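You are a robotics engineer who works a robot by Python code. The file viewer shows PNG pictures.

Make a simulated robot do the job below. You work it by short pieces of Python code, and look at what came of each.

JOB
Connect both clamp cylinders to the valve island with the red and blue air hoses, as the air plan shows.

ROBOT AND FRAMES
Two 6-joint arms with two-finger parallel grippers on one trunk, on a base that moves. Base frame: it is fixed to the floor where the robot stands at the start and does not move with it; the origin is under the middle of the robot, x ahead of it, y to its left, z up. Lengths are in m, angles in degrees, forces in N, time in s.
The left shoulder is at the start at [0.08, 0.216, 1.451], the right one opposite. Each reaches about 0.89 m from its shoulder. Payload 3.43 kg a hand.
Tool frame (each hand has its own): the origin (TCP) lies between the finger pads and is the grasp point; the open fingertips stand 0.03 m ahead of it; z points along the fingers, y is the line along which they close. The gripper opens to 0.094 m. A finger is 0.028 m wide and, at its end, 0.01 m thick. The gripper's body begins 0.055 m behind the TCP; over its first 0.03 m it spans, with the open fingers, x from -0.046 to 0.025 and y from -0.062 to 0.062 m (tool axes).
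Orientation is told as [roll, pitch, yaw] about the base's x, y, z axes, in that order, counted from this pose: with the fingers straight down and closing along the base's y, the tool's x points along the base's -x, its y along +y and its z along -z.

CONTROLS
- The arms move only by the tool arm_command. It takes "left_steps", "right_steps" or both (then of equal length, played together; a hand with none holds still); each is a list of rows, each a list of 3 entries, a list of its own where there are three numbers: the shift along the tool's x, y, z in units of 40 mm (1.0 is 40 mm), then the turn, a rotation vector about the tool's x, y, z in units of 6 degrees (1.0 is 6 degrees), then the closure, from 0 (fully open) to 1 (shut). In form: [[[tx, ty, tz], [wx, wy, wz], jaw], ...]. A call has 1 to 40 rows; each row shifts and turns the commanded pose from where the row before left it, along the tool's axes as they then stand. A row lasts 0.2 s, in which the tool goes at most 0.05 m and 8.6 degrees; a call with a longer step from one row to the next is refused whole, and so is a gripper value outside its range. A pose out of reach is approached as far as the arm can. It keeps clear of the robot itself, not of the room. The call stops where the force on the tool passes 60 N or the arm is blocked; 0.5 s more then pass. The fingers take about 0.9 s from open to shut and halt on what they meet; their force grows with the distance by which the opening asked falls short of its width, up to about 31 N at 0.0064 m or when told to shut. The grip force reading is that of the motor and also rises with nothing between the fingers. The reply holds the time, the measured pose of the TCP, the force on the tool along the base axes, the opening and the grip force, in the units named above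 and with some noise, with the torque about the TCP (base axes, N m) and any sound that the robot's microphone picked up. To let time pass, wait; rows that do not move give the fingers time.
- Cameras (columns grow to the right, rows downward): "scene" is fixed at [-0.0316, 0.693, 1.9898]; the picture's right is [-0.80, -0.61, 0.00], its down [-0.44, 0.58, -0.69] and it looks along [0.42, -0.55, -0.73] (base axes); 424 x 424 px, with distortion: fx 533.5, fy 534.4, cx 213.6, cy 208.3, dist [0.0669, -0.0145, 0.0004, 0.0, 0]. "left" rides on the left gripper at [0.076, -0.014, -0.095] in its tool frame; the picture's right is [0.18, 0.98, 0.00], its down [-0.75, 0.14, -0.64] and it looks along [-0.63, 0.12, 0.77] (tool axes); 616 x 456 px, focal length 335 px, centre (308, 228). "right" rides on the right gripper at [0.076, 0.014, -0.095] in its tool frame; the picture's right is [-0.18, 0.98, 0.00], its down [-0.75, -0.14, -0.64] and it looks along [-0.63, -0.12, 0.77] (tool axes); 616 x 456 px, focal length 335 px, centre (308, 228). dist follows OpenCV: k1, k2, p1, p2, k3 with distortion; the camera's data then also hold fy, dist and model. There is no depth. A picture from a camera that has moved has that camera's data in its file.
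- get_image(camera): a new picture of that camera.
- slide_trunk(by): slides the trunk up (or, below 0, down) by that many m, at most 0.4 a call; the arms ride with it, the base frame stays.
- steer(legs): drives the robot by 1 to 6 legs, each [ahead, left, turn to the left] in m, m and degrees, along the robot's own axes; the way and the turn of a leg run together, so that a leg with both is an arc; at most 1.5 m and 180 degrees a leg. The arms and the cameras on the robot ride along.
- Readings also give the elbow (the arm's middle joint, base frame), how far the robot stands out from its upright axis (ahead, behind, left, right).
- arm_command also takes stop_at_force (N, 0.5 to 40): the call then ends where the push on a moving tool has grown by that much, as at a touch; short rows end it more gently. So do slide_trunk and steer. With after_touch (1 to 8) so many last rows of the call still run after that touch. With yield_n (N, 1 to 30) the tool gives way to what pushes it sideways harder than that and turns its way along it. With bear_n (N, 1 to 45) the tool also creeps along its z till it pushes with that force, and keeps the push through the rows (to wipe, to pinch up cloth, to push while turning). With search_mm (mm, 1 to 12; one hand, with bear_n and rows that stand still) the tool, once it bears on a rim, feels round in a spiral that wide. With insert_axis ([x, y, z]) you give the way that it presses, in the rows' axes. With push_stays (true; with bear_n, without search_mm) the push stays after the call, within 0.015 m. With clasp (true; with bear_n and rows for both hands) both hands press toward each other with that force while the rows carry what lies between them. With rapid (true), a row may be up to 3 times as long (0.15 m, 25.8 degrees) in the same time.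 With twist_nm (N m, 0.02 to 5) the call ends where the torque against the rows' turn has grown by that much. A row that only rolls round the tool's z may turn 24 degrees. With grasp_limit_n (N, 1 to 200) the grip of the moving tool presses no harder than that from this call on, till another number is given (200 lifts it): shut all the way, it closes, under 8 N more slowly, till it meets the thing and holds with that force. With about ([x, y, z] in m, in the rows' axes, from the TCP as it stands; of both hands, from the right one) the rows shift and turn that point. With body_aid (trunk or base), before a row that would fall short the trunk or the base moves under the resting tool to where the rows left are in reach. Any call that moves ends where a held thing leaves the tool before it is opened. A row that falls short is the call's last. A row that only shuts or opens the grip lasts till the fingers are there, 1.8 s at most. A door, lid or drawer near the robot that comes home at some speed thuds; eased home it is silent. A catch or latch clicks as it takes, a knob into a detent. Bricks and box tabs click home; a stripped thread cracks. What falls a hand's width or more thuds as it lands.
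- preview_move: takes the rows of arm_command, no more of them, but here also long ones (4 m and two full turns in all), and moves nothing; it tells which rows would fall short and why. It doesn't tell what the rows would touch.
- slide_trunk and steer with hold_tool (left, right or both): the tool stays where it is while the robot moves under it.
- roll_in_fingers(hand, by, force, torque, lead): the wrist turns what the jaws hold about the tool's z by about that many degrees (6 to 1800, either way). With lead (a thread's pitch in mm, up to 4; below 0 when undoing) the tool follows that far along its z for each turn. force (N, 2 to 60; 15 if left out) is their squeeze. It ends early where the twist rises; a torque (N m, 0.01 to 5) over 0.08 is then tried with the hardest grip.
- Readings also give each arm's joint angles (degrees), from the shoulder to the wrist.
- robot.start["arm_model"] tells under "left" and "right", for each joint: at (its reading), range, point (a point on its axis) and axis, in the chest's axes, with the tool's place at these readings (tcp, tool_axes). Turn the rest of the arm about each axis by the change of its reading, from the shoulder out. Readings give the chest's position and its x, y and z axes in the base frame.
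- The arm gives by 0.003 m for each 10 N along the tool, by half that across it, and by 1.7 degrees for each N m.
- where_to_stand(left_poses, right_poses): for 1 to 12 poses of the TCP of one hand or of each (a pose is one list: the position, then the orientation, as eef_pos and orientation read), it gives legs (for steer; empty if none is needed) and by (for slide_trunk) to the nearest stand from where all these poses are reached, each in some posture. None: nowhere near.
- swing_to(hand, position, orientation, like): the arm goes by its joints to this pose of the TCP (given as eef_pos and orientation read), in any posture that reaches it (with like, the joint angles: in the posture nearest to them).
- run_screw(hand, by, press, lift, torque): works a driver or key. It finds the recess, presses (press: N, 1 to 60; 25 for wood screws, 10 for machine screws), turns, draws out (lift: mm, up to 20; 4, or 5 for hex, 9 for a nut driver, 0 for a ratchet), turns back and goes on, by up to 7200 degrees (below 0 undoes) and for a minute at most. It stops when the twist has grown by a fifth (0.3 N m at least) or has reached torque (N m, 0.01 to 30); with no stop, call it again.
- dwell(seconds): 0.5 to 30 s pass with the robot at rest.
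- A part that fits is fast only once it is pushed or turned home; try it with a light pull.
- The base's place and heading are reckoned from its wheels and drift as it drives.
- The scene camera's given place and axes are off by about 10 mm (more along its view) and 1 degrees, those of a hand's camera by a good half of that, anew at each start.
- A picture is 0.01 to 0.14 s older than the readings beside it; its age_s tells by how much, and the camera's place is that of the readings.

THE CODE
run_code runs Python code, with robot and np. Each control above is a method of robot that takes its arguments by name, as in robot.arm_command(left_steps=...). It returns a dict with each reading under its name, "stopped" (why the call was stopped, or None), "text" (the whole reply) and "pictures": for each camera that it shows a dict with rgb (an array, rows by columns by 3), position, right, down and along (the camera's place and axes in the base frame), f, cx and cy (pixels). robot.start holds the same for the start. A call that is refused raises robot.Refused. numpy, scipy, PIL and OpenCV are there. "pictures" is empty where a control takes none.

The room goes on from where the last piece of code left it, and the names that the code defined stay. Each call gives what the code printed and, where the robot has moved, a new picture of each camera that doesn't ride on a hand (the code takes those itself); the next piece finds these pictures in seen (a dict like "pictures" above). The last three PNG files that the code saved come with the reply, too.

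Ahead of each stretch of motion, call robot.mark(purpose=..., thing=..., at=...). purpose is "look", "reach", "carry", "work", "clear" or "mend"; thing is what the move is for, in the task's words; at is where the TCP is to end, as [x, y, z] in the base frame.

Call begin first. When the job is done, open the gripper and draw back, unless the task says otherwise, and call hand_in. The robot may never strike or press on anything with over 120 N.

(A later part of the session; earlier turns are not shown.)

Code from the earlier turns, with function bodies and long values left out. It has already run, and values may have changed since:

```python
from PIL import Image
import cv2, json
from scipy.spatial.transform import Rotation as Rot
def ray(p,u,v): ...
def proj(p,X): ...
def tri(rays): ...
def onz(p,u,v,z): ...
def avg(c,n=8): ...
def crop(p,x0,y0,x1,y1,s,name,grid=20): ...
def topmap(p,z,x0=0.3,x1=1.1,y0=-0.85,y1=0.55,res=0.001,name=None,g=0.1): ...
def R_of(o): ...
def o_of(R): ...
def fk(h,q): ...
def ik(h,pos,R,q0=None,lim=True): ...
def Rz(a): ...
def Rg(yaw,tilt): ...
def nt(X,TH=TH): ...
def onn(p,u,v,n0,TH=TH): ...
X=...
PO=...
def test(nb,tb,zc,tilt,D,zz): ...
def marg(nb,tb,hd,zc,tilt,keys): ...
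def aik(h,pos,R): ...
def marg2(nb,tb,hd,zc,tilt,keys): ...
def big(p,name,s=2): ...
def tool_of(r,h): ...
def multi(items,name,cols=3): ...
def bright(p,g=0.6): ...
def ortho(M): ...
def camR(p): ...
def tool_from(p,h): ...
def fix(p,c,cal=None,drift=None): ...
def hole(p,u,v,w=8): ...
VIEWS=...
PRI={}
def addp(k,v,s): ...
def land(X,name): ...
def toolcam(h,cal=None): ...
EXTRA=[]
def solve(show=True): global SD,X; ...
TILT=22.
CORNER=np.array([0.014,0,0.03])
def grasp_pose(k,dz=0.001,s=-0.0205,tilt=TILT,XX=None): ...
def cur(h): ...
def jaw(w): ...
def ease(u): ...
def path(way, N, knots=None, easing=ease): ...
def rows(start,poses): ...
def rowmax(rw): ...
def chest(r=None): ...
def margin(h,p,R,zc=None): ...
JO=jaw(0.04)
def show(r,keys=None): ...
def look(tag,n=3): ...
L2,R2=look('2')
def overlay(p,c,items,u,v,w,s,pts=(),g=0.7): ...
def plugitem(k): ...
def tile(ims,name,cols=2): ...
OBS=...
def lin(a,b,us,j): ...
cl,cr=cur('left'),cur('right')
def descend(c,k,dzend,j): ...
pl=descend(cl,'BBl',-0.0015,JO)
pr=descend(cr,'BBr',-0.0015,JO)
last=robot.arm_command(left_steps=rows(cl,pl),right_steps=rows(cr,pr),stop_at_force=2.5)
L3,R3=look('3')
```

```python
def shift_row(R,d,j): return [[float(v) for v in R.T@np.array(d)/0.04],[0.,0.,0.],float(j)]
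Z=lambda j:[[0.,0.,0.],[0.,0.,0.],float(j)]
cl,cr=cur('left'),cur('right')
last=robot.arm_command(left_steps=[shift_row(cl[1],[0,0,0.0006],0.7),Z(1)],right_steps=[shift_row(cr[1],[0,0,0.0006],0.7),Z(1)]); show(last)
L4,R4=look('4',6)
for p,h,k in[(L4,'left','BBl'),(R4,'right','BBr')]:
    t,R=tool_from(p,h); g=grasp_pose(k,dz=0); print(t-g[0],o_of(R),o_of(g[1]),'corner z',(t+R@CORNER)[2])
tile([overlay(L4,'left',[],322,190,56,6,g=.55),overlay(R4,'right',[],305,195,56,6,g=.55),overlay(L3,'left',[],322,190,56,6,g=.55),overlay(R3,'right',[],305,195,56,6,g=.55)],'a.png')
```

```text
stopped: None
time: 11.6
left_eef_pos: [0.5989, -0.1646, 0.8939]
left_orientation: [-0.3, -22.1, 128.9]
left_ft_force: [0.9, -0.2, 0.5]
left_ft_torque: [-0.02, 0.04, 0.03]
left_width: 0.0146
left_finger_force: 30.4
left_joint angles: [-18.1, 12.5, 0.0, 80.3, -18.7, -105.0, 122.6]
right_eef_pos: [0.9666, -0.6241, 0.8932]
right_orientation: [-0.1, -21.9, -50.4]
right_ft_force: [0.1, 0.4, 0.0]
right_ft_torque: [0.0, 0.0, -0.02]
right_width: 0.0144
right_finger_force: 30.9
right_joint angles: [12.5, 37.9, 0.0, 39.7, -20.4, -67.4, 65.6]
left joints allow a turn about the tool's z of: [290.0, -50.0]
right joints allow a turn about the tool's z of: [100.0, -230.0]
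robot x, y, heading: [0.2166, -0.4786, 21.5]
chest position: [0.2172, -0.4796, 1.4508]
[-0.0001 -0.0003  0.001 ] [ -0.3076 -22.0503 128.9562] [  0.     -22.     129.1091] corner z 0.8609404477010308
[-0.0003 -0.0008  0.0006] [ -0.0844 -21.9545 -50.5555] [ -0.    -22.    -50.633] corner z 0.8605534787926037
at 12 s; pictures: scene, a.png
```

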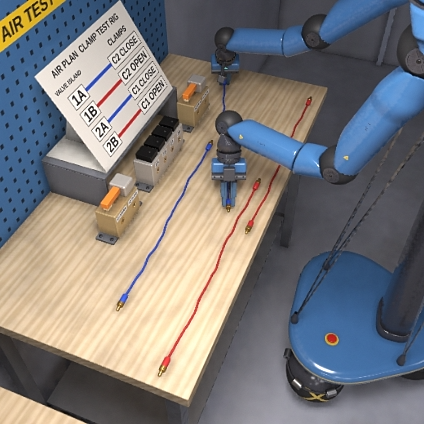

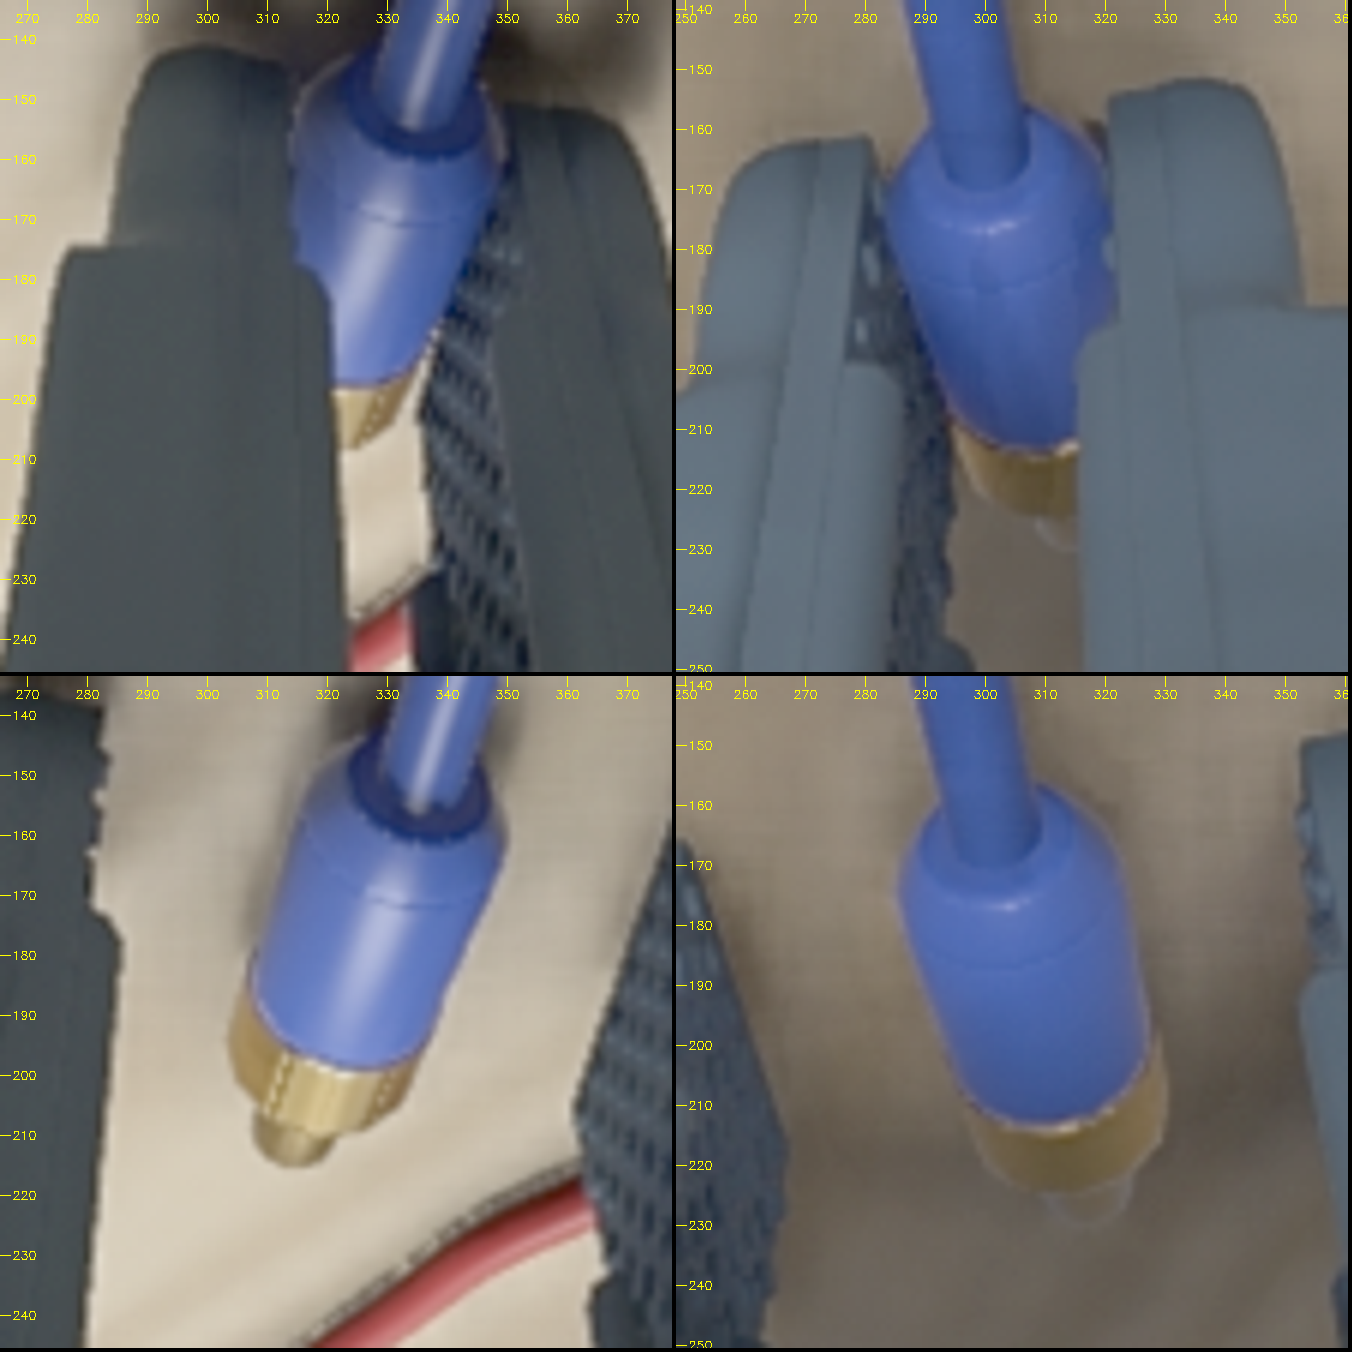

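```python
for k in list(PRI):
    if k.startswith('v_'): addp(k,np.zeros(6),[.0007]*3+[.002]*3)
def look(tag,n=4):
    L=avg('left',n);R=avg('right',n); VIEWS['L'+tag]=(L,'left',False); VIEWS['R'+tag]=(R,'right',False)
    for k in('L'+tag,'R'+tag): addp('v_'+k,np.zeros(6),[.0007]*3+[.002]*3)
    return L,R
for k in ['L4','R4']: VIEWS.pop(k); PRI.pop('v_'+k)
for k in ['L1','R1','L0','R0']: addp('v_'+k,np.zeros(6),[.0007]*3+[.002]*3)
OBS+=[('L3','BBl.tip',(314.7,208.3),.7),('L3','BBl.end',(336,150.5),.7),('R3','BBr.tip',(317.3,223),.7),('R3','BBr.end',(301.5,166.5),1)]
addp('zt',0.8596,.0006); addp('plug',[.02,.025,.0077],[.01,.01,.0003])
solve(show=['left','right','TH','zt','n0','zp','plug','BBl','BBr','a1','R2','fing'])
def inhand(h,uv_tip,uv_end,zc=0.0007,tilt=TILT):
    # plug axis lies plug-radius above the bench; finger corner zc above the bench
    c=toolcam(h); up=Rg(0,tilt).T@np.array([0,0,1.]); out=[]
    for uv in(uv_tip,uv_end):
        o,d=ray(c,*uv); lam=(CORNER@up+X['plug'][2]-zc-o@up)/(d@up); out.append(o+lam*d)
    return out
HOLD={}
for h,a,b in[('left',(313.5,207.3),(335,150)),('right',(315,222.7),(299,166))]:
    tp,en=inhand(h,a,b); ax=(tp-en); print(h,tp,en,np.linalg.norm(ax),ax/np.linalg.norm(ax), 'tip ahead of corner',(Rg(0,TILT)@(tp-CORNER)))
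    HOLD[h]=tp
```

```text
cost 14.611119862649435 68
left [-0.0076  0.0024 -0.0051 -0.0042 -0.0014  0.0005] +- [0.0005 0.0006 0.001  0.0034 0.0032 0.002 ]
right [-0.0003 -0.0038  0.0036 -0.0029  0.0072 -0.0053] +- [0.0004 0.0007 0.001  0.0037 0.0029 0.0025]
TH [16.3418] +- [0.2731]
zt [0.8596] +- [0.0005]
n0 [0.7518] +- [0.0022]
zp [0.9079] +- [0.0012]
fing [0.0138 0.0475 0.0299] +- [0.0002 0.0003 0.0005]
plug [0.0202 0.0253 0.0077] +- [0.0009 0.001  0.0003]
a1 [-0.3289] +- [0.0036]
R2 [-0.6912] +- [0.0057]
BBl [  0.5872  -0.1484 128.9558] +- [0.001  0.0011 0.4881]
BBr [  0.9801  -0.638  -50.726 ] +- [0.001  0.0011 0.5159]
left [-0.0248 -0.0004  0.0381] [ 0.0169 -0.0001  0.0213] 0.04492923978723298 [-0.9272 -0.0079  0.3746] tip ahead of corner [ 0.039  -0.0004  0.007 ]
right [-0.0275 -0.0008  0.0392] [ 0.0147 -0.0003  0.0222] 0.04549792253998035 [-0.9271 -0.0098  0.3746] tip ahead of corner [ 0.042  -0.0008  0.007 ]
at 12 s; pictures: none, as the robot has not moved
```

```python
def T2B(n,t,z): return Rz(X['TH'][0])@np.array([n,t,z])
def B2T(p): return Rz(-X['TH'][0])@np.array(p)
def tip_pose(h,tip,yaw,tilt=TILT):
    R=Rg(X['TH'][0]+yaw,tilt); return tip-R@HOLD[h],R
def port_pose(h,k,gap,dz=0,dt=0):
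    # gap: from the nipple's end to the port face
    return tip_pose(h,land(X,k)+T2B(-gap-0.0036,dt,dz),0)
def exitpt(h,p,R): return p+R@(HOLD[h]-0.046*Rg(0,TILT).T@np.array([1.,0,0]))
cl,cr=cur('left'),cur('right')
print(B2T(cl[0]+cl[1]@HOLD['left']),B2T(cr[0]+cr[1]@HOLD['right']))
wl=[(*cl,1),(*tip_pose('left',T2B(0.537,-0.292,0.897),105),1),(*tip_pose('left',T2B(0.63,-0.30,0.925),50),1),(*port_pose('left','a1',0.03),1)]
wr=[(*cr,1),(*tip_pose('right',T2B(0.753,-0.888,0.897),-63),1),(*tip_pose('right',T2B(0.70,-0.78,0.925),-32),1),(*port_pose('right','R2',0.03),1)]
N=22; kn=[0,0.13,0.55,1]
pl=path(wl,N,kn);pr=path(wr,N,kn); rl,rr=rows(cl,pl),rows(cr,pr)
print(rowmax(rl),rowmax(rr))
print('span0',np.linalg.norm(exitpt('left',*cl)-exitpt('right',*cr)))
for a,b in zip(pl,pr):
    print(B2T(a[0]+a[1]@HOLD['left']).round(3),B2T(b[0]+b[1]@HOLD['right']).round(3),round(np.linalg.norm(exitpt('left',*a[:2])-exitpt('right',*b[:2])),3),margin('left',*a[:2]),margin('right',*b[:2]))
print(robot.preview_move(left_steps=rl,right_steps=rr)['text'])
```

```text
[ 0.5147 -0.2908  0.868 ] [ 0.7674 -0.9086  0.8675]
(np.float64(0.0096), np.float64(9.17)) (np.float64(0.02), np.float64(5.23))
span0 0.5754363480905351
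[ 0.517 -0.291  0.872] [ 0.766 -0.906  0.872] 0.572 (0.117, 105.5) (0.023, 69.0)
[ 0.521 -0.291  0.879] [ 0.763 -0.903  0.878] 0.566 (0.119, 106.1) (0.03, 71.3)
[ 0.527 -0.292  0.887] [ 0.76  -0.898  0.886] 0.558 (0.122, 106.9) (0.039, 73.8)
[ 0.533 -0.292  0.894] [ 0.755 -0.891  0.894] 0.548 (0.125, 107.3) (0.05, 76.3)
[ 0.542 -0.292  0.9  ] [ 0.75  -0.883  0.9  ] 0.535 (0.126, 107.0) (0.061, 78.2)
[ 0.552 -0.292  0.905] [ 0.742 -0.872  0.905] 0.52 (0.129, 106.1) (0.075, 80.2)
[ 0.564 -0.292  0.91 ] [ 0.733 -0.858  0.91 ] 0.503 (0.133, 104.7) (0.091, 82.0)
[ 0.577 -0.292  0.915] [ 0.722 -0.842  0.915] 0.484 (0.138, 102.7) (0.109, 83.5)
[ 0.591 -0.293  0.919] [ 0.712 -0.825  0.919] 0.466 (0.144, 100.2) (0.126, 84.5)
[ 0.605 -0.295  0.923] [ 0.704 -0.807  0.923] 0.449 (0.149, 97.3) (0.141, 85.1)
[ 0.619 -0.298  0.924] [ 0.7   -0.791  0.925] 0.434 (0.152, 94.4) (0.151, 85.1)
[ 0.633 -0.301  0.925] [ 0.701 -0.777  0.925] 0.423 (0.152, 91.6) (0.155, 84.7)
[ 0.646 -0.304  0.925] [ 0.703 -0.765  0.925] 0.413 (0.151, 89.0) (0.156, 84.0)
[ 0.658 -0.308  0.924] [ 0.705 -0.753  0.924] 0.404 (0.149, 86.6) (0.157, 83.3)
[ 0.669 -0.311  0.923] [ 0.708 -0.741  0.923] 0.396 (0.145, 84.3) (0.156, 82.6)
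[ 0.68  -0.315  0.921] [ 0.71  -0.731  0.921] 0.388 (0.14, 82.4) (0.155, 81.8)
[ 0.69  -0.318  0.919] [ 0.712 -0.721  0.919] 0.381 (0.135, 80.6) (0.153, 81.1)
[ 0.698 -0.321  0.916] [ 0.714 -0.712  0.916] 0.376 (0.129, 79.1) (0.151, 80.4)
[ 0.705 -0.324  0.914] [ 0.715 -0.705  0.914] 0.371 (0.123, 77.8) (0.149, 79.7)
[ 0.711 -0.326  0.911] [ 0.717 -0.699  0.911] 0.367 (0.118, 76.8) (0.147, 79.1)
[ 0.715 -0.328  0.909] [ 0.718 -0.694  0.909] 0.364 (0.113, 76.0) (0.145, 78.6)
[ 0.718 -0.329  0.908] [ 0.718 -0.691  0.908] 0.362 (0.11, 75.4) (0.143, 78.3)
every row is in reach
at 12 s; pictures: scene
```

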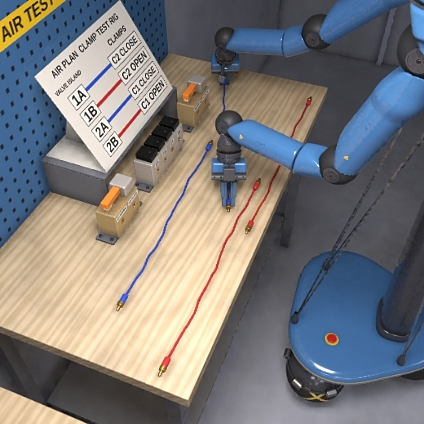

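```python
N=24
pl=path(wl,N,kn);pr=path(wr,N,kn); rl,rr=rows(cl,pl),rows(cr,pr); print(rowmax(rl),rowmax(rr))
robot.mark(purpose='carry',thing='blue air hose to 1A and C2 CLOSE',at=[float(v) for v in port_pose('left','a1',0)[0]])
last=robot.arm_command(left_steps=rl,right_steps=rr); show(last)
L5,R5=look('5',6)
def ports_px(p,h): return {k:proj(fix(p,h),land(X,k))[0].round(1) for k in PO}
print(ports_px(L5,'left'));print(ports_px(R5,'right'))
big(bright(L5,.7),'a.png');big(bright(R5,.7),'b.png'); S=avg('scene',6); crop(S,90,40,320,270,5,'c.png')
```

```text
(np.float64(0.0088), np.float64(8.41)) (np.float64(0.0183), np.float64(4.8))
stopped: None
time: 16.8
left_eef_pos: [0.7461, -0.1227, 0.9326]
left_orientation: [-0.1, -21.9, 16.4]
left_ft_force: [-0.4, -0.1, 0.0]
left_ft_torque: [0.01, -0.02, 0.02]
left_width: 0.0143
left_finger_force: 31.1
left_joint angles: [-8.4, 18.7, 0.0, 78.7, -1.3, -75.5, 3.6]
right_eef_pos: [0.8446, -0.4705, 0.9341]
right_orientation: [-0.2, -22.3, 16.4]
right_ft_force: [0.9, -0.1, 0.2]
right_ft_torque: [-0.02, -0.01, -0.02]
right_width: 0.0145
right_finger_force: 31.0
right_joint angles: [-0.3, 11.8, 0.0, 88.4, -2.2, -78.1, 5.4]
left joints allow a turn about the tool's z of: [170.0, -160.0]
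right joints allow a turn about the tool's z of: [160.0, -170.0]
robot x, y, heading: [0.2166, -0.4786, 21.5]
chest position: [0.2175, -0.4794, 1.4508]
{'L1': array([613.3, 279.8]), 'L2': array([528.1, 267.7]), 'a1': array([300.6, 235.8]), 'b1': array([215.3, 223.8]), 'a2': array([124.5, 211. ]), 'b2': array([ 28.1, 197.4]), 'R1': array([-297.3,  151.3]), 'R2': array([-459.7,  128.4])}
{'L1': array([1760.3,   66.3]), 'L2': array([1536.2,   94.8]), 'a1': array([1087.9,  152.1]), 'b1': array([958.5, 168.5]), 'a2': array([837.7, 183.9]), 'b2': array([725.2, 198.2]), 'R1': array([431.4, 235.4]), 'R2': array([320.3, 249.5])}
at 18 s; pictures: scene, a.png, b.png, c.png
```

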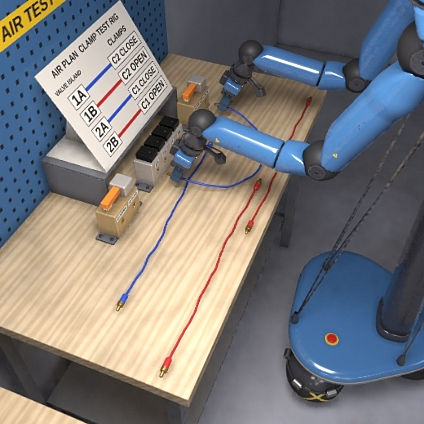

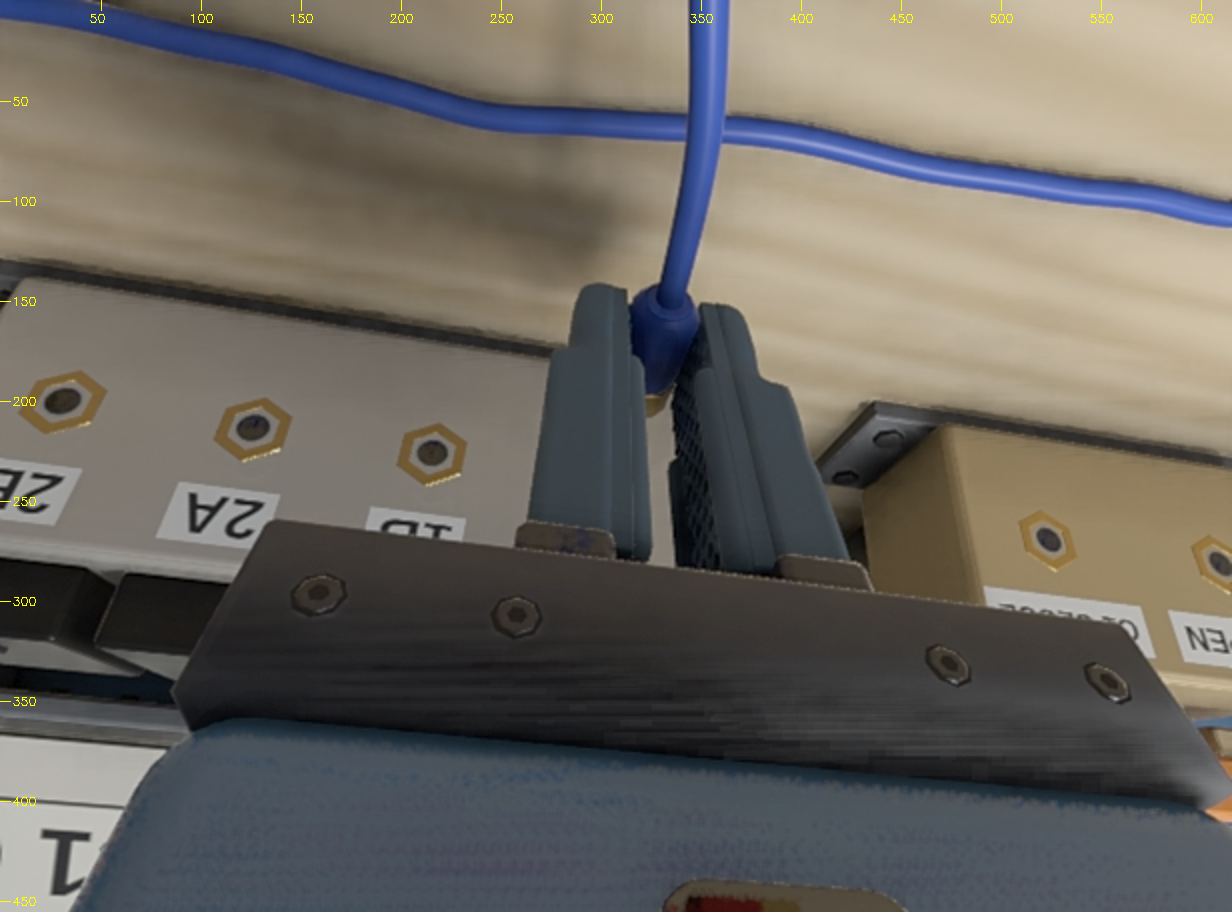

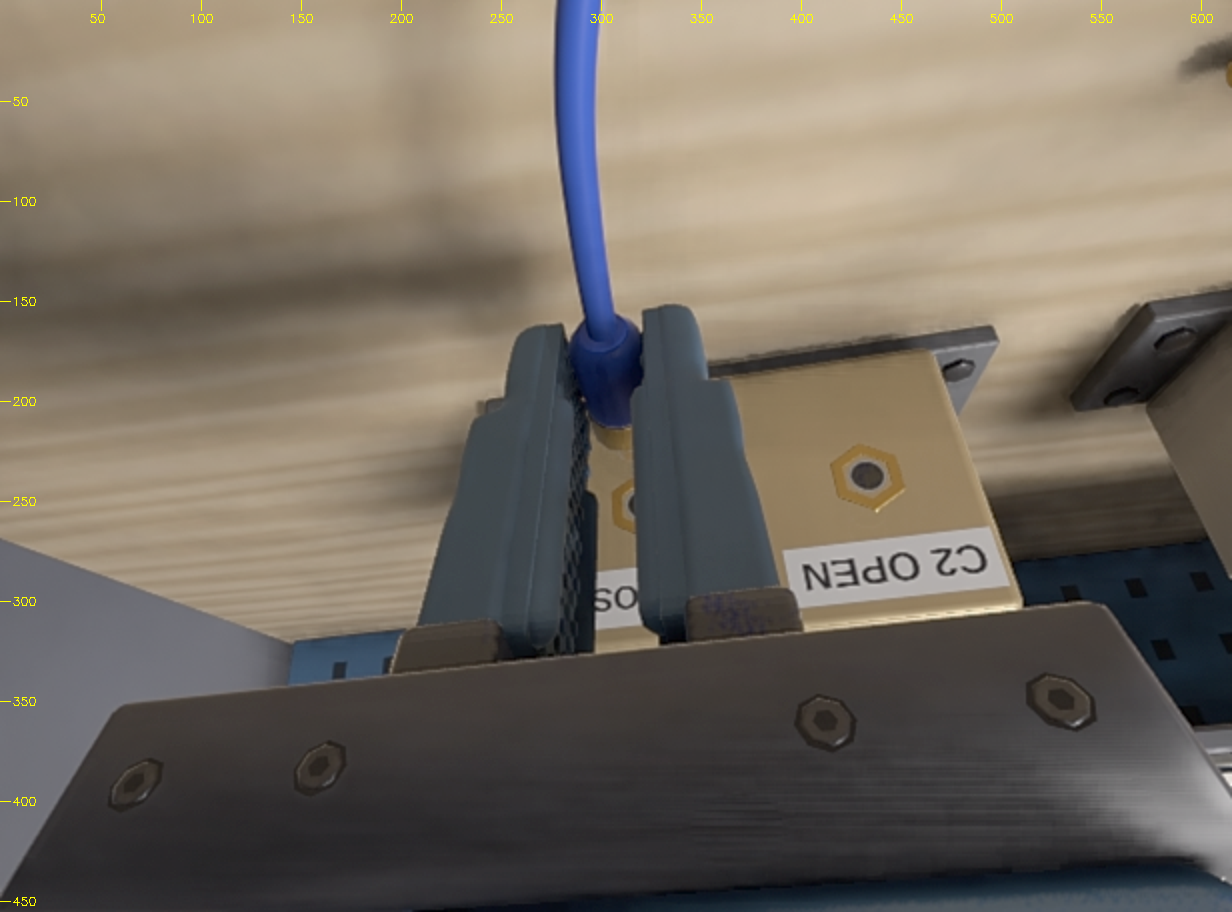

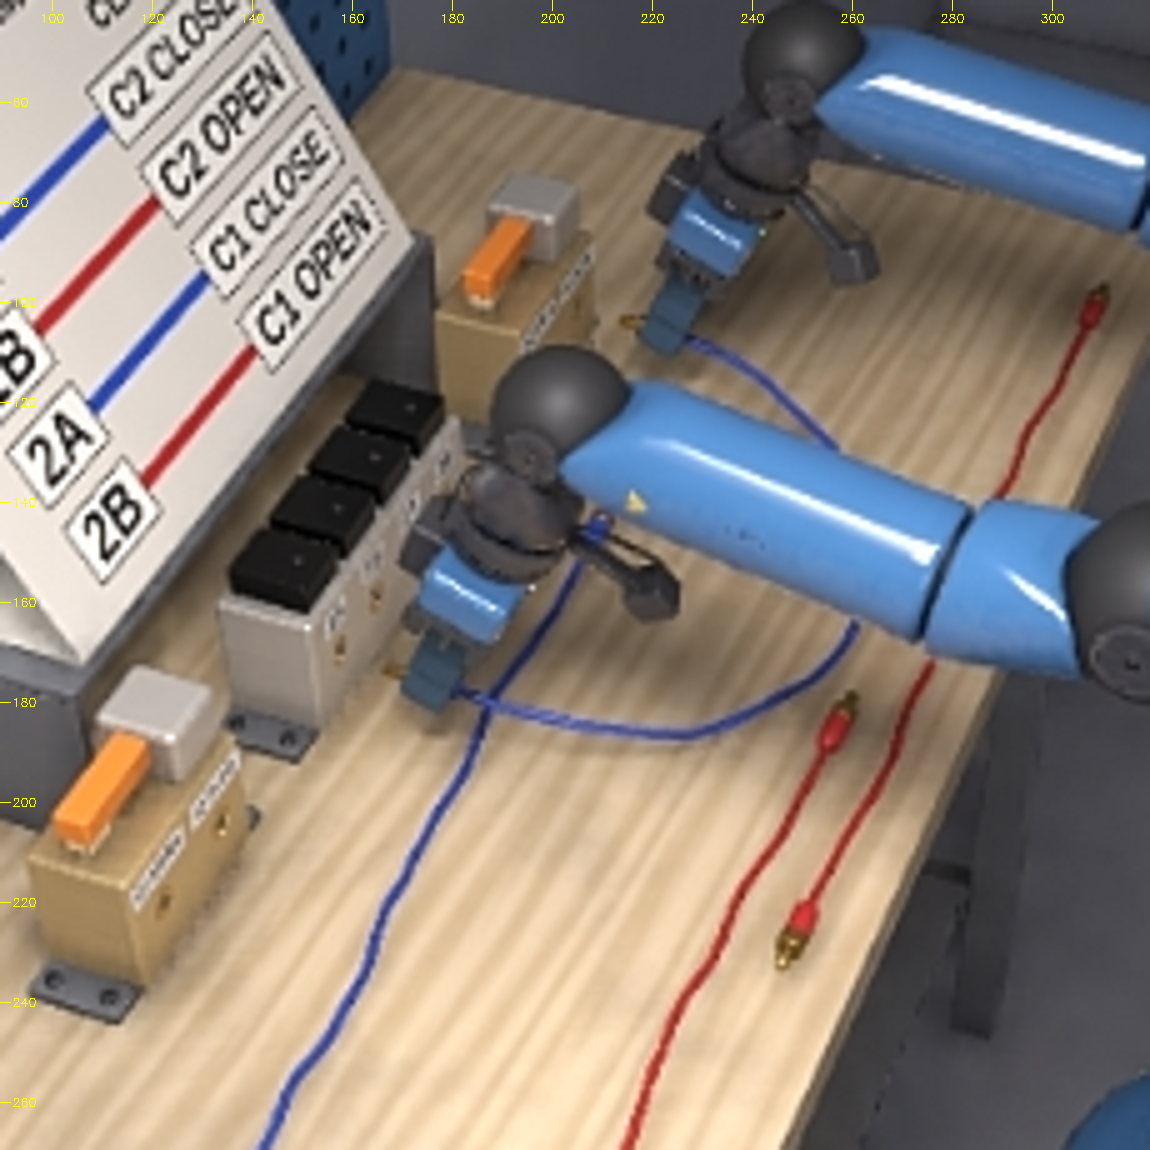

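```python
for v,p,k,g in[('L5',L5,'b2',(31,200)),('L5',L5,'a2',(126,213)),('L5',L5,'b1',(215,226)),('L5',L5,'L2',(524,269)),('R5',R5,'R1',(433,237))]:
    uv,n=hole(p,*g,w=14 if k!='L2' else 11); print(k,uv,n)
tile([overlay(L5,'left',[],31,200,30,7,g=.6),overlay(L5,'left',[],126,213,30,7,g=.6),overlay(L5,'left',[],215,226,30,7,g=.6),overlay(L5,'left',[],524,269,30,7,g=.6),overlay(L5,'left',[],600,280,30,7,g=.6),overlay(R5,'right',[],433,237,30,7,g=.6),overlay(R5,'right',[],318,245,30,7,g=.6)],'a.png',3)
tile([overlay(L5,'left',[],322,190,56,6,g=.45),overlay(R5,'right',[],305,195,56,6,g=.45),overlay(L4,'left',[],322,190,56,6,g=.55),overlay(R4,'right',[],305,195,56,6,g=.55)],'b.png')
```

```text
b2 (30.77, 200.13) 188
a2 (126.14, 213.37) 168
b1 (215.78, 226.0) 155
L2 (523.94, 269.41) 108
R1 (433.24, 237.4) 172
at 18 s; pictures: a.png, b.png
```

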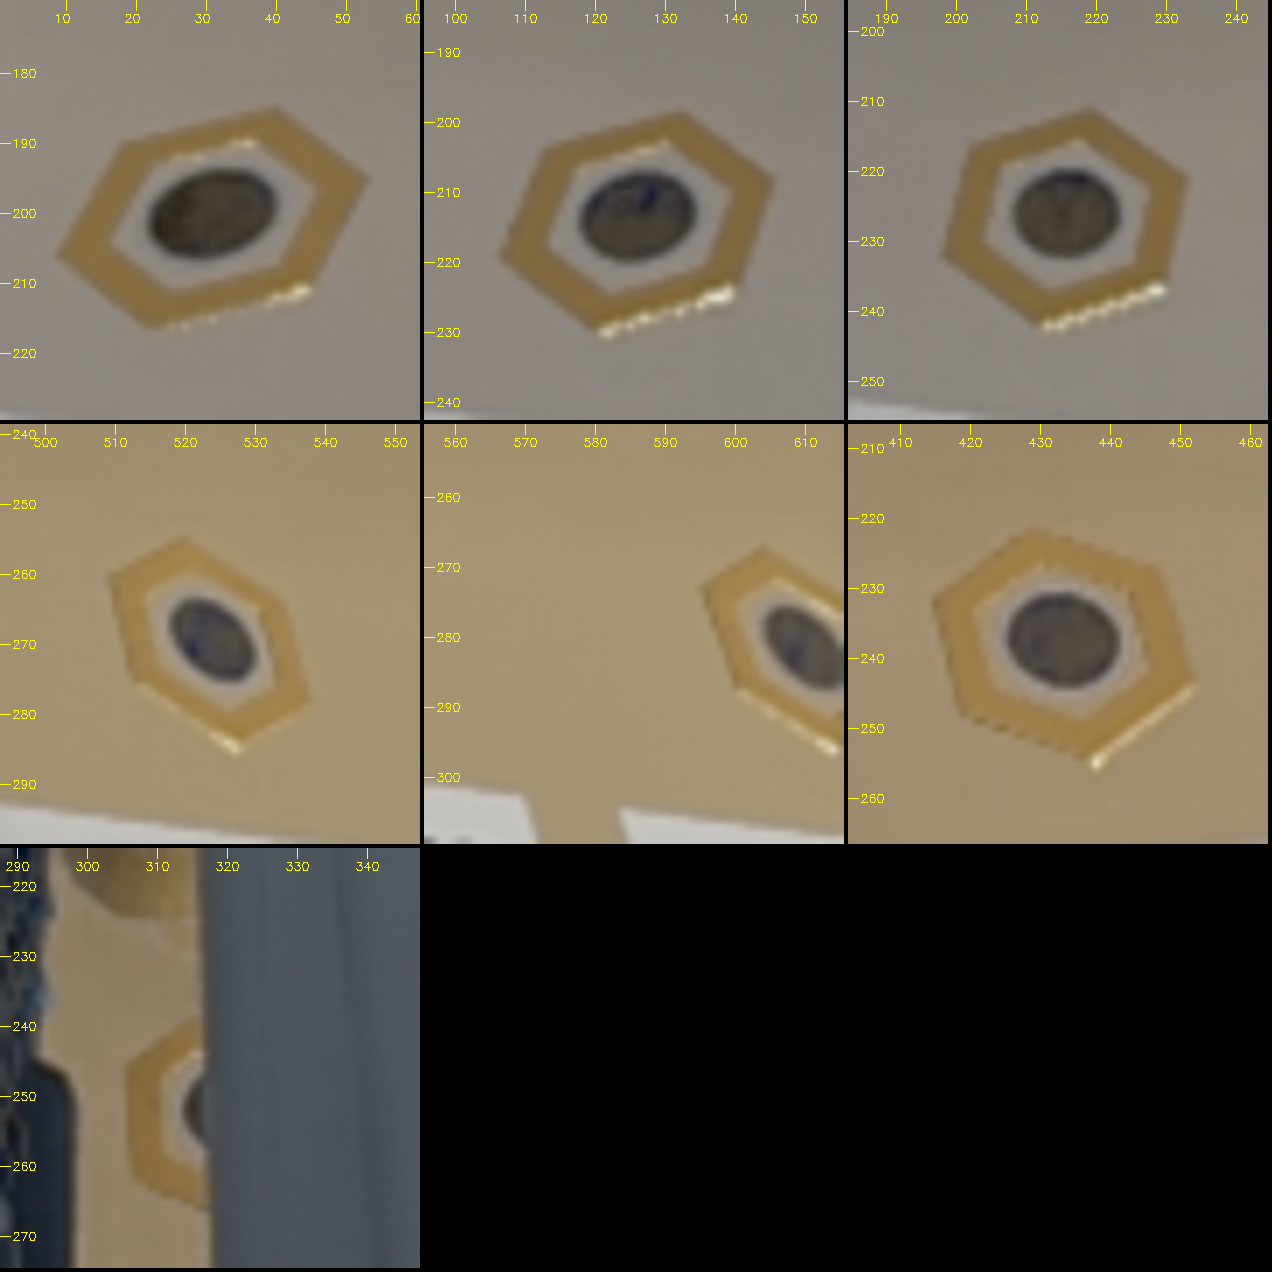

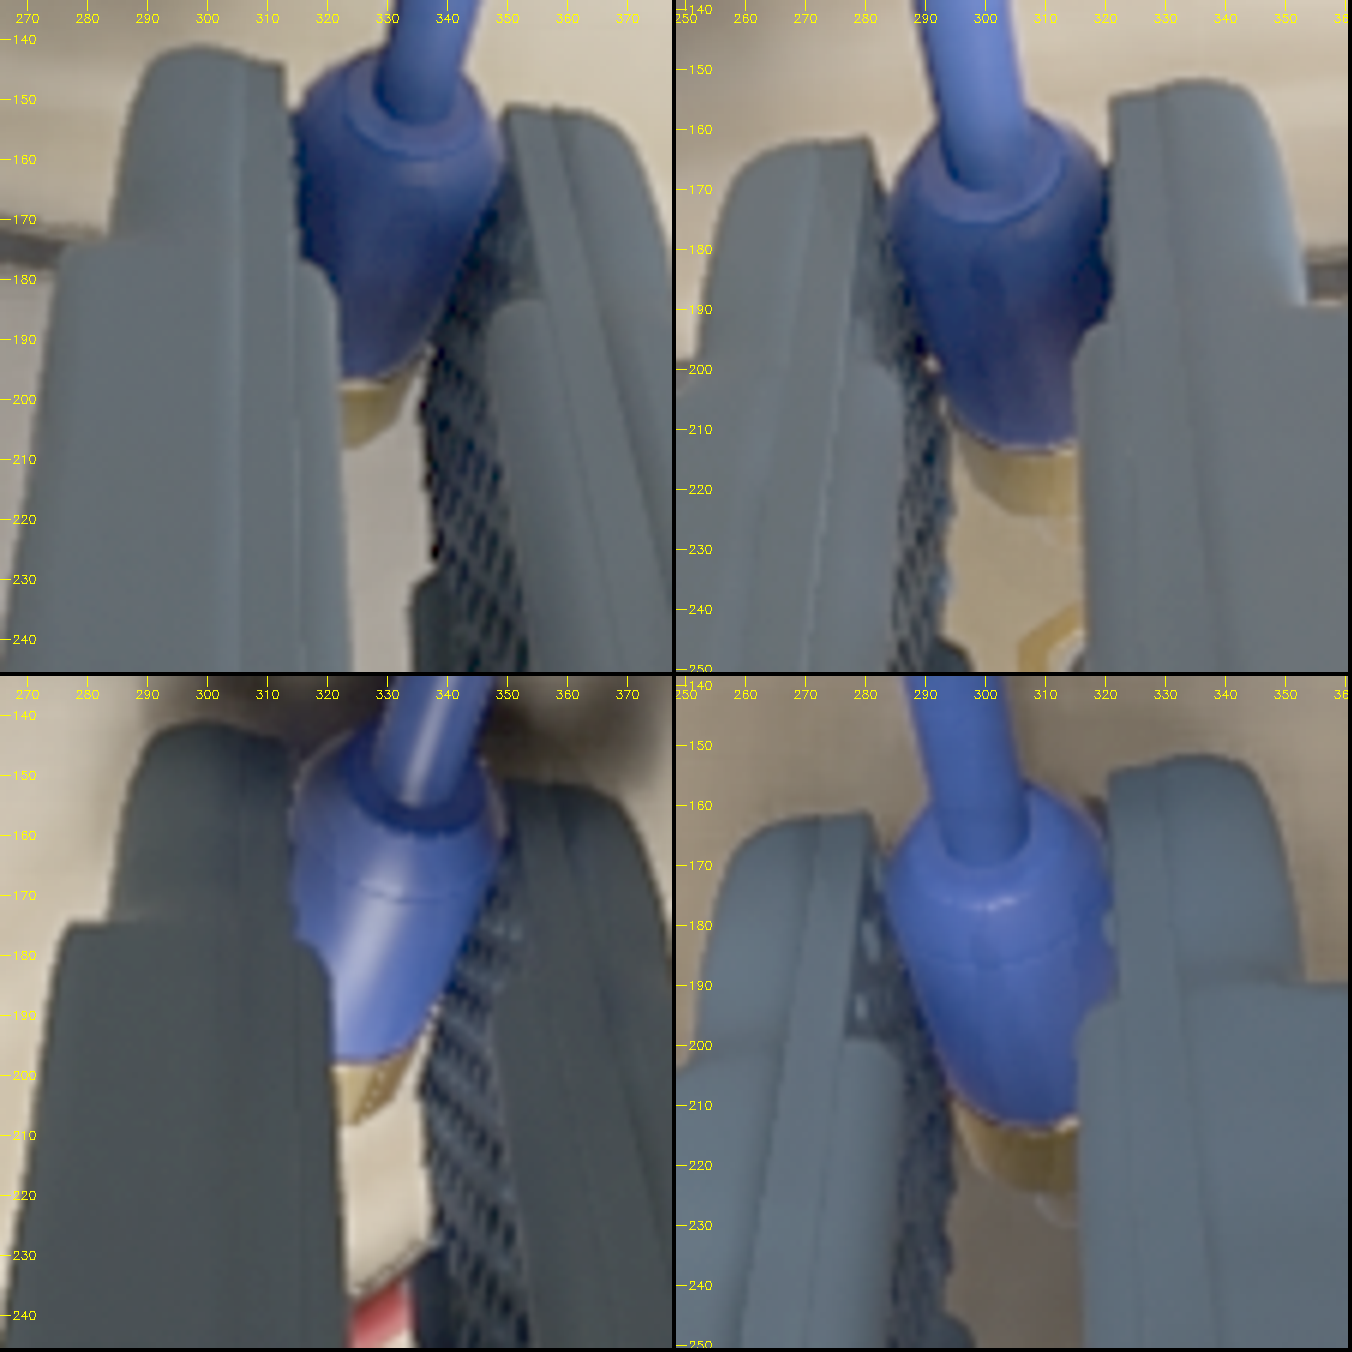

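```python
OBS+=[('L5','b2',(30.9,200.1),.3),('L5','a2',(126.1,213.4),.3),('L5','b1',(215.8,226.0),.3),('L5','L2',(523.9,269.4),.3),('L5','L1',(610.3,281.5),.7),('R5','R1',(433.2,237.4),.3),('R5','R2',(321.3,252),.6)]
EXTRA.append(lambda X:np.r_[X['a1']-2*X['b1']+X['a2'],X['b1']-2*X['a2']+X['b2'],(X['L1']-X['L2'])-(X['R1']-X['R2'])]/0.0001)
solve(show=['left','right','TH','zt','n0','zp','dn','dz','plug','fing']+list(PO))
def tool_est(tag,h):
    # tool pose of a view as refined by the fit
    p=VIEWS[tag][0]; q=fix(fix(p,h),h,X['v_'+tag]); c=toolcam(h)
    R=camR(q)@camR(c).T; return q['position']-R@c['position'],R
for h,a,b in[('left',(313.5,207.3),(335,150)),('right',(315,222.7),(299,166))]:
    HOLD[h]=inhand(h,a,b)[0]
for tag,h,k in[('L5','left','a1'),('R5','right','R2')]:
    t,R=tool_est(tag,h); t0,R0_=tool_from(VIEWS[tag][0],h)
    print(h,'port-tip (n,t,z)',B2T(land(X,k)-(t+R@HOLD[h])),o_of(R),'view corr',t-t0, HOLD[h])
```

```text
cost 18.064295010363317 75
left [-0.0074  0.0026 -0.0057 -0.0041 -0.0028  0.0003] +- [0.0004 0.0006 0.0009 0.0031 0.0027 0.0017]
right [-0.0004 -0.0036  0.003  -0.0022  0.0075 -0.0048] +- [0.0004 0.0006 0.0008 0.0035 0.0027 0.0023]
TH [16.4259] +- [0.2102]
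zt [0.8598] +- [0.0005]
n0 [0.7517] +- [0.0017]
zp [0.9088] +- [0.0008]
dn [ 0.0009 -0.0007] +- [0.001 0.001]
dz [-0.0003  0.0003] +- [0.0005 0.0007]
fing [0.0138 0.0476 0.0299] +- [0.0002 0.0003 0.0005]
plug [0.0202 0.0253 0.0077] +- [0.0009 0.001  0.0003]
L1 [-0.117] +- [0.0029]
L2 [-0.1814] +- [0.0028]
a1 [-0.3302] +- [0.0026]
b1 [-0.3802] +- [0.0026]
a2 [-0.4303] +- [0.0027]
b2 [-0.4803] +- [0.0027]
R1 [-0.6281] +- [0.0028]
R2 [-0.6924] +- [0.0029]
left port-tip (n,t,z) [ 0.0334 -0.0018  0.0019] [ -0.0919 -21.9714  16.5209] view corr [-0.0009 -0.0004  0.    ] [-0.0249 -0.0004  0.0381]
right port-tip (n,t,z) [ 0.0345 -0.0015  0.0009] [ -0.1642 -22.2566  16.3441] view corr [-0.     -0.0004 -0.0002] [-0.0276 -0.0008  0.0392]
at 18 s; pictures: none, as the robot has not moved
```

```python
def approach_rows(tag,h,k,gap,N=6,j=1):
    c=tool_est(tag,h); g=port_pose(h,k,gap)
    us=ease(np.arange(1,N+1)/N)
    d=B2T(g[0]-c[0]); out=[]
    for u in us:
        v=min(1,u*1.4)
        out.append((c[0]+T2B(d[0]*u,d[1]*v,d[2]*v),Rot.from_rotvec(Rot.from_matrix(g[1]@c[1].T).as_rotvec()*v).as_matrix()@c[1],j))
    return rows(c,out)
last=robot.arm_command(left_steps=approach_rows('L5','left','a1',0.004),right_steps=approach_rows('R5','right','R2',0.004)); show(last)
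L6,R6=look('6',6)
pp=ports_px(L6,'left'); pq=ports_px(R6,'right'); print(pp,pq)
def holes(tag,h,ks):
    p=VIEWS[tag][0]; out=[]
    for k in ks:
        g=proj(fix(p,h),land(X,k))[0]
        w=15
        if min(g[0],615-g[0])<w+1: print(k,'out',g); continue
        gg=cv2.GaussianBlur(p['rgb'].astype(float).mean(2),(0,0),3); x,y=int(round(g[0])),int(round(g[1]))
        sub=gg[y-5:y+6,x-5:x+6]; iy,ix=np.unravel_index(sub.argmin(),sub.shape)
        uv,n=hole(p,min(max(x-5+ix,w),615-w),y-5+iy,w=w); print(tag,k,uv,n,(np.array(uv)-g).round(1)); out.append((tag,k,uv,.3))
    return out
new=holes('L6','left',['a2','b1','L2'])+holes('R6','right',['R1'])
big(bright(L6,.7),'a.png');big(bright(R6,.7),'b.png')
```

```text
stopped: None
time: 20.0
left_eef_pos: [0.7724, -0.1163, 0.935]
left_orientation: [-0.1, -21.9, 16.4]
left_ft_force: [-0.8, 0.0, 0.4]
left_ft_torque: [-0.01, 0.0, 0.03]
left_width: 0.0143
left_finger_force: 31.3
left_joint angles: [-8.5, 23.3, 0.0, 72.2, -1.3, -73.6, 3.7]
right_eef_pos: [0.8703, -0.4647, 0.9347]
right_orientation: [0.3, -22.1, 16.7]
right_ft_force: [-1.0, 0.1, 0.2]
right_ft_torque: [0.02, -0.04, 0.01]
right_width: 0.0144
right_finger_force: 30.9
right_joint angles: [0.5, 16.2, 0.0, 82.4, -1.3, -76.6, 4.2]
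left joints allow a turn about the tool's z of: [170.0, -160.0]
right joints allow a turn about the tool's z of: [160.0, -170.0]
robot x, y, heading: [0.2166, -0.4786, 21.5]
chest position: [0.2174, -0.4795, 1.4508]
{'L1': array([652. , 263.7]), 'L2': array([557.4, 249.4]), 'a1': array([309.3, 211.5]), 'b1': array([214.5, 197.2]), 'a2': array([113.3, 181.8]), 'b2': array([  5. , 165.4]), 'R1': array([-367.1,  108.9]), 'R2': array([-556.8,   80.1])} {'L1': array([1964.5,    5.8]), 'L2': array([1700.8,   42. ]), 'a1': array([1193.6,  111.3]), 'b1': array([1044.9,  131.7]), 'a2': array([906.5, 150.7]), 'b2': array([777.6, 168.5]), 'R1': array([443.8, 214.2]), 'R2': array([316.1, 231.7])}
L6 a2 (115.07, 183.06) 209 [1.8 1.2]
L6 b1 (216.27, 198.15) 188 [1.8 1. ]
L6 L2 (558.44, 249.7) 128 [1.1 0.3]
R6 R1 (443.87, 212.95) 217 [ 0.  -1.2]
at 20 s; pictures: scene, a.png, b.png
```

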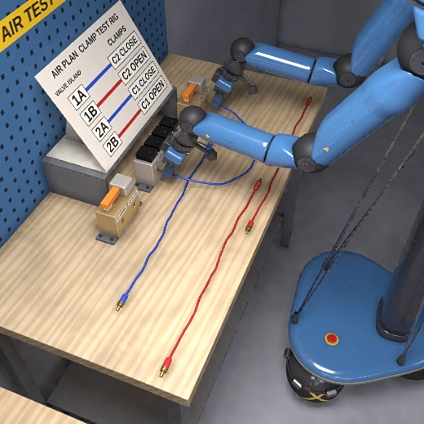

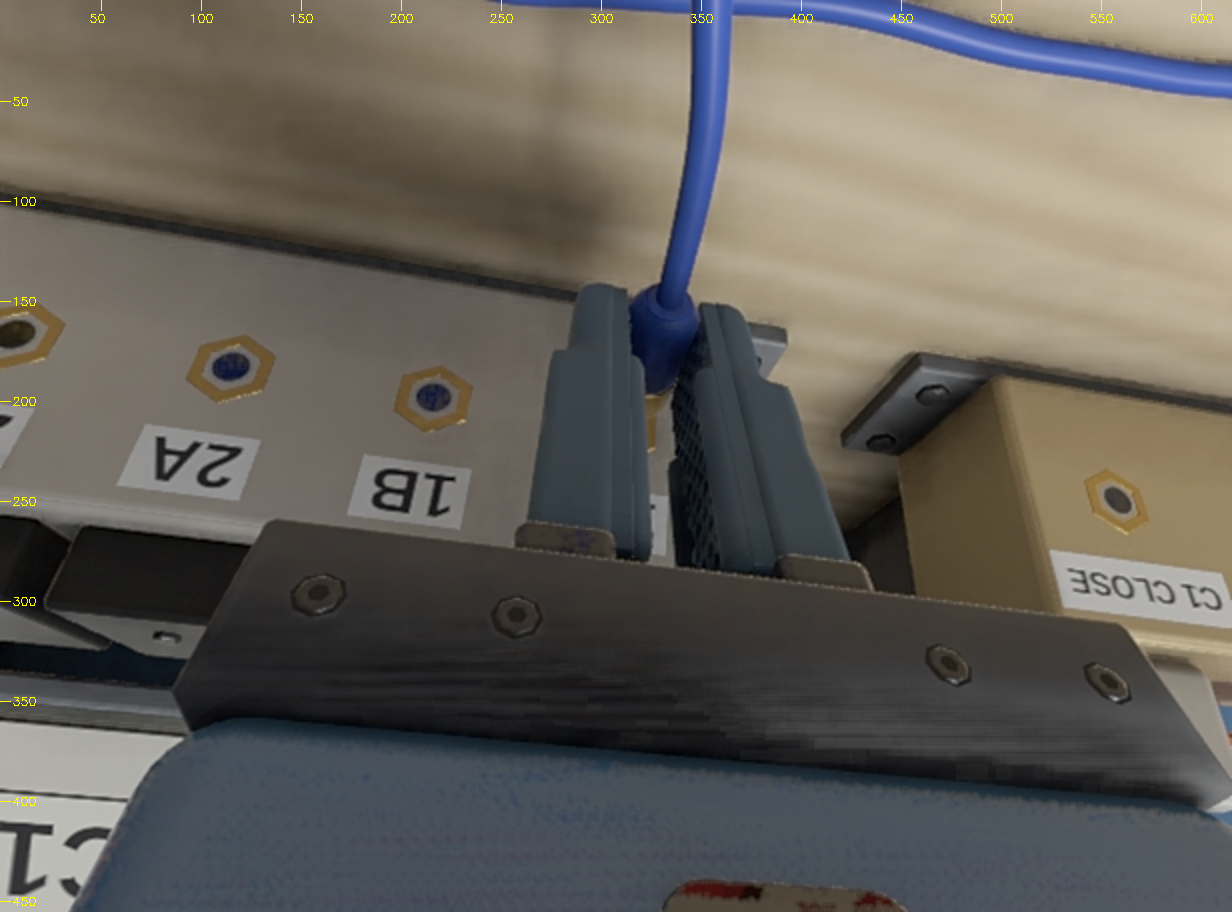

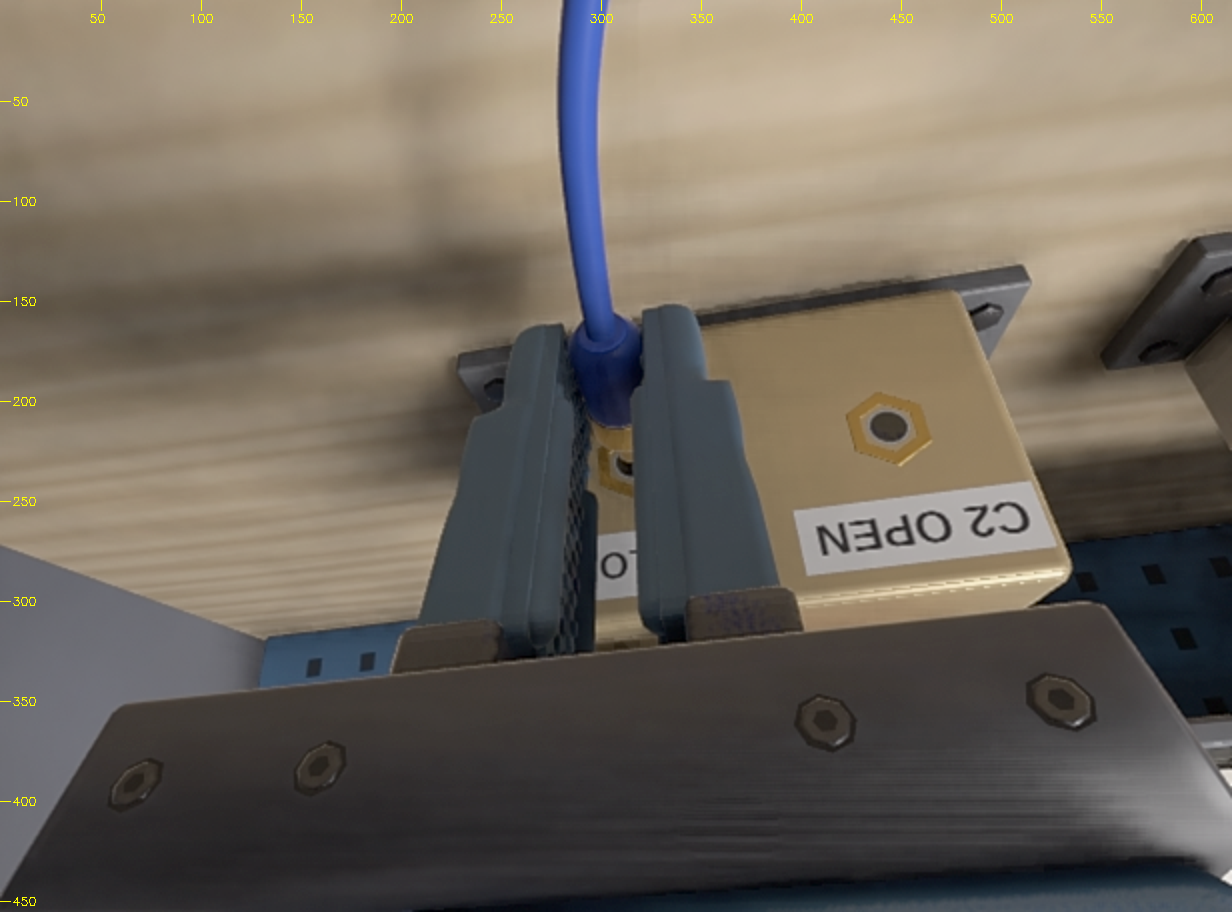

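```python
OBS+=new
solve(show=['TH','zt','n0','zp','dn','dz'])
def offs(tag,h,k):
    t,R=tool_est(tag,h); d=B2T(land(X,k)-(t+R@HOLD[h])); print(h,k,'port-tip (n,t,z) mm',(d*1000).round(1),'ori',o_of(R).round(2)); return d,R
dl,Rl=offs('L6','left','a1'); dr,Rr=offs('R6','right','R2')
```

```text
cost 19.096160375628777 79
TH [16.4299] +- [0.2003]
zt [0.8598] +- [0.0005]
n0 [0.7518] +- [0.0017]
zp [0.9087] +- [0.0008]
dn [ 0.0008 -0.0007] +- [0.001 0.001]
dz [-0.0003  0.0001] +- [0.0005 0.0007]
left a1 port-tip (n,t,z) mm [ 7.  -0.3 -0.9] ori [ -0.2  -21.89  16.46]
right R2 port-tip (n,t,z) mm [ 7.2 -0.5  0.8] ori [  0.29 -21.97  16.65]
at 20 s; pictures: none, as the robot has not moved
```

```python
def ins_rows(R,d,total,step=0.002,k=0.8):
    n=int(round(total/step)); out=[shift_row(R,T2B(total/n,d[1]*k,d[2]*k),1)]
    return out+[shift_row(R,T2B(total/n,0,0),1) for i in range(n-1)]
def state(h,k):
    t,R=tool_of(last,h); d=B2T(land(X,k)-(t+R@HOLD[h]))
    print(h,k,'port-tip mm',(d*1000).round(1),'force ntz',B2T(last[h+'_ft_force']).round(1),'torque',B2T(last[h+'_ft_torque']).round(2),'w',last[h+'_width'])
def brief():
    print('stopped:',last['stopped'],'t',last['time'])
    for line in last['text'].split('\n'):
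        if not (line.startswith(('left_','right_','left joints','right joints','trunk travel','stands out','chest','robot x','time'))) or 'mean' in line: print('  >',line)
robot.mark(purpose='work',thing='blue air hose plug into 1A',at=[float(v) for v in port_pose('left','a1',-0.0136)[0]])
last=robot.arm_command(left_steps=ins_rows(Rl,dl,0.018),stop_at_force=10); brief(); state('left','a1')
L7=avg('left',4); big(bright(L7,.7),'a.png')
```

```text
stopped: stopped in row 9 (left hand): the force on the tool changed by as much as was asked; the commanded pose now lies on the row's line, as far along as the tool got t 22.6
  > stopped in row 9 (left hand): the force on the tool changed by as much as was asked; the commanded pose now lies on the row's line, as far along as the tool got
left a1 port-tip mm [-4.2  1.3  0.7] force ntz [-1.9  1.3  2.1] torque [0.01 0.03 0.02] w 0.0143
at 23 s; pictures: scene, a.png
```

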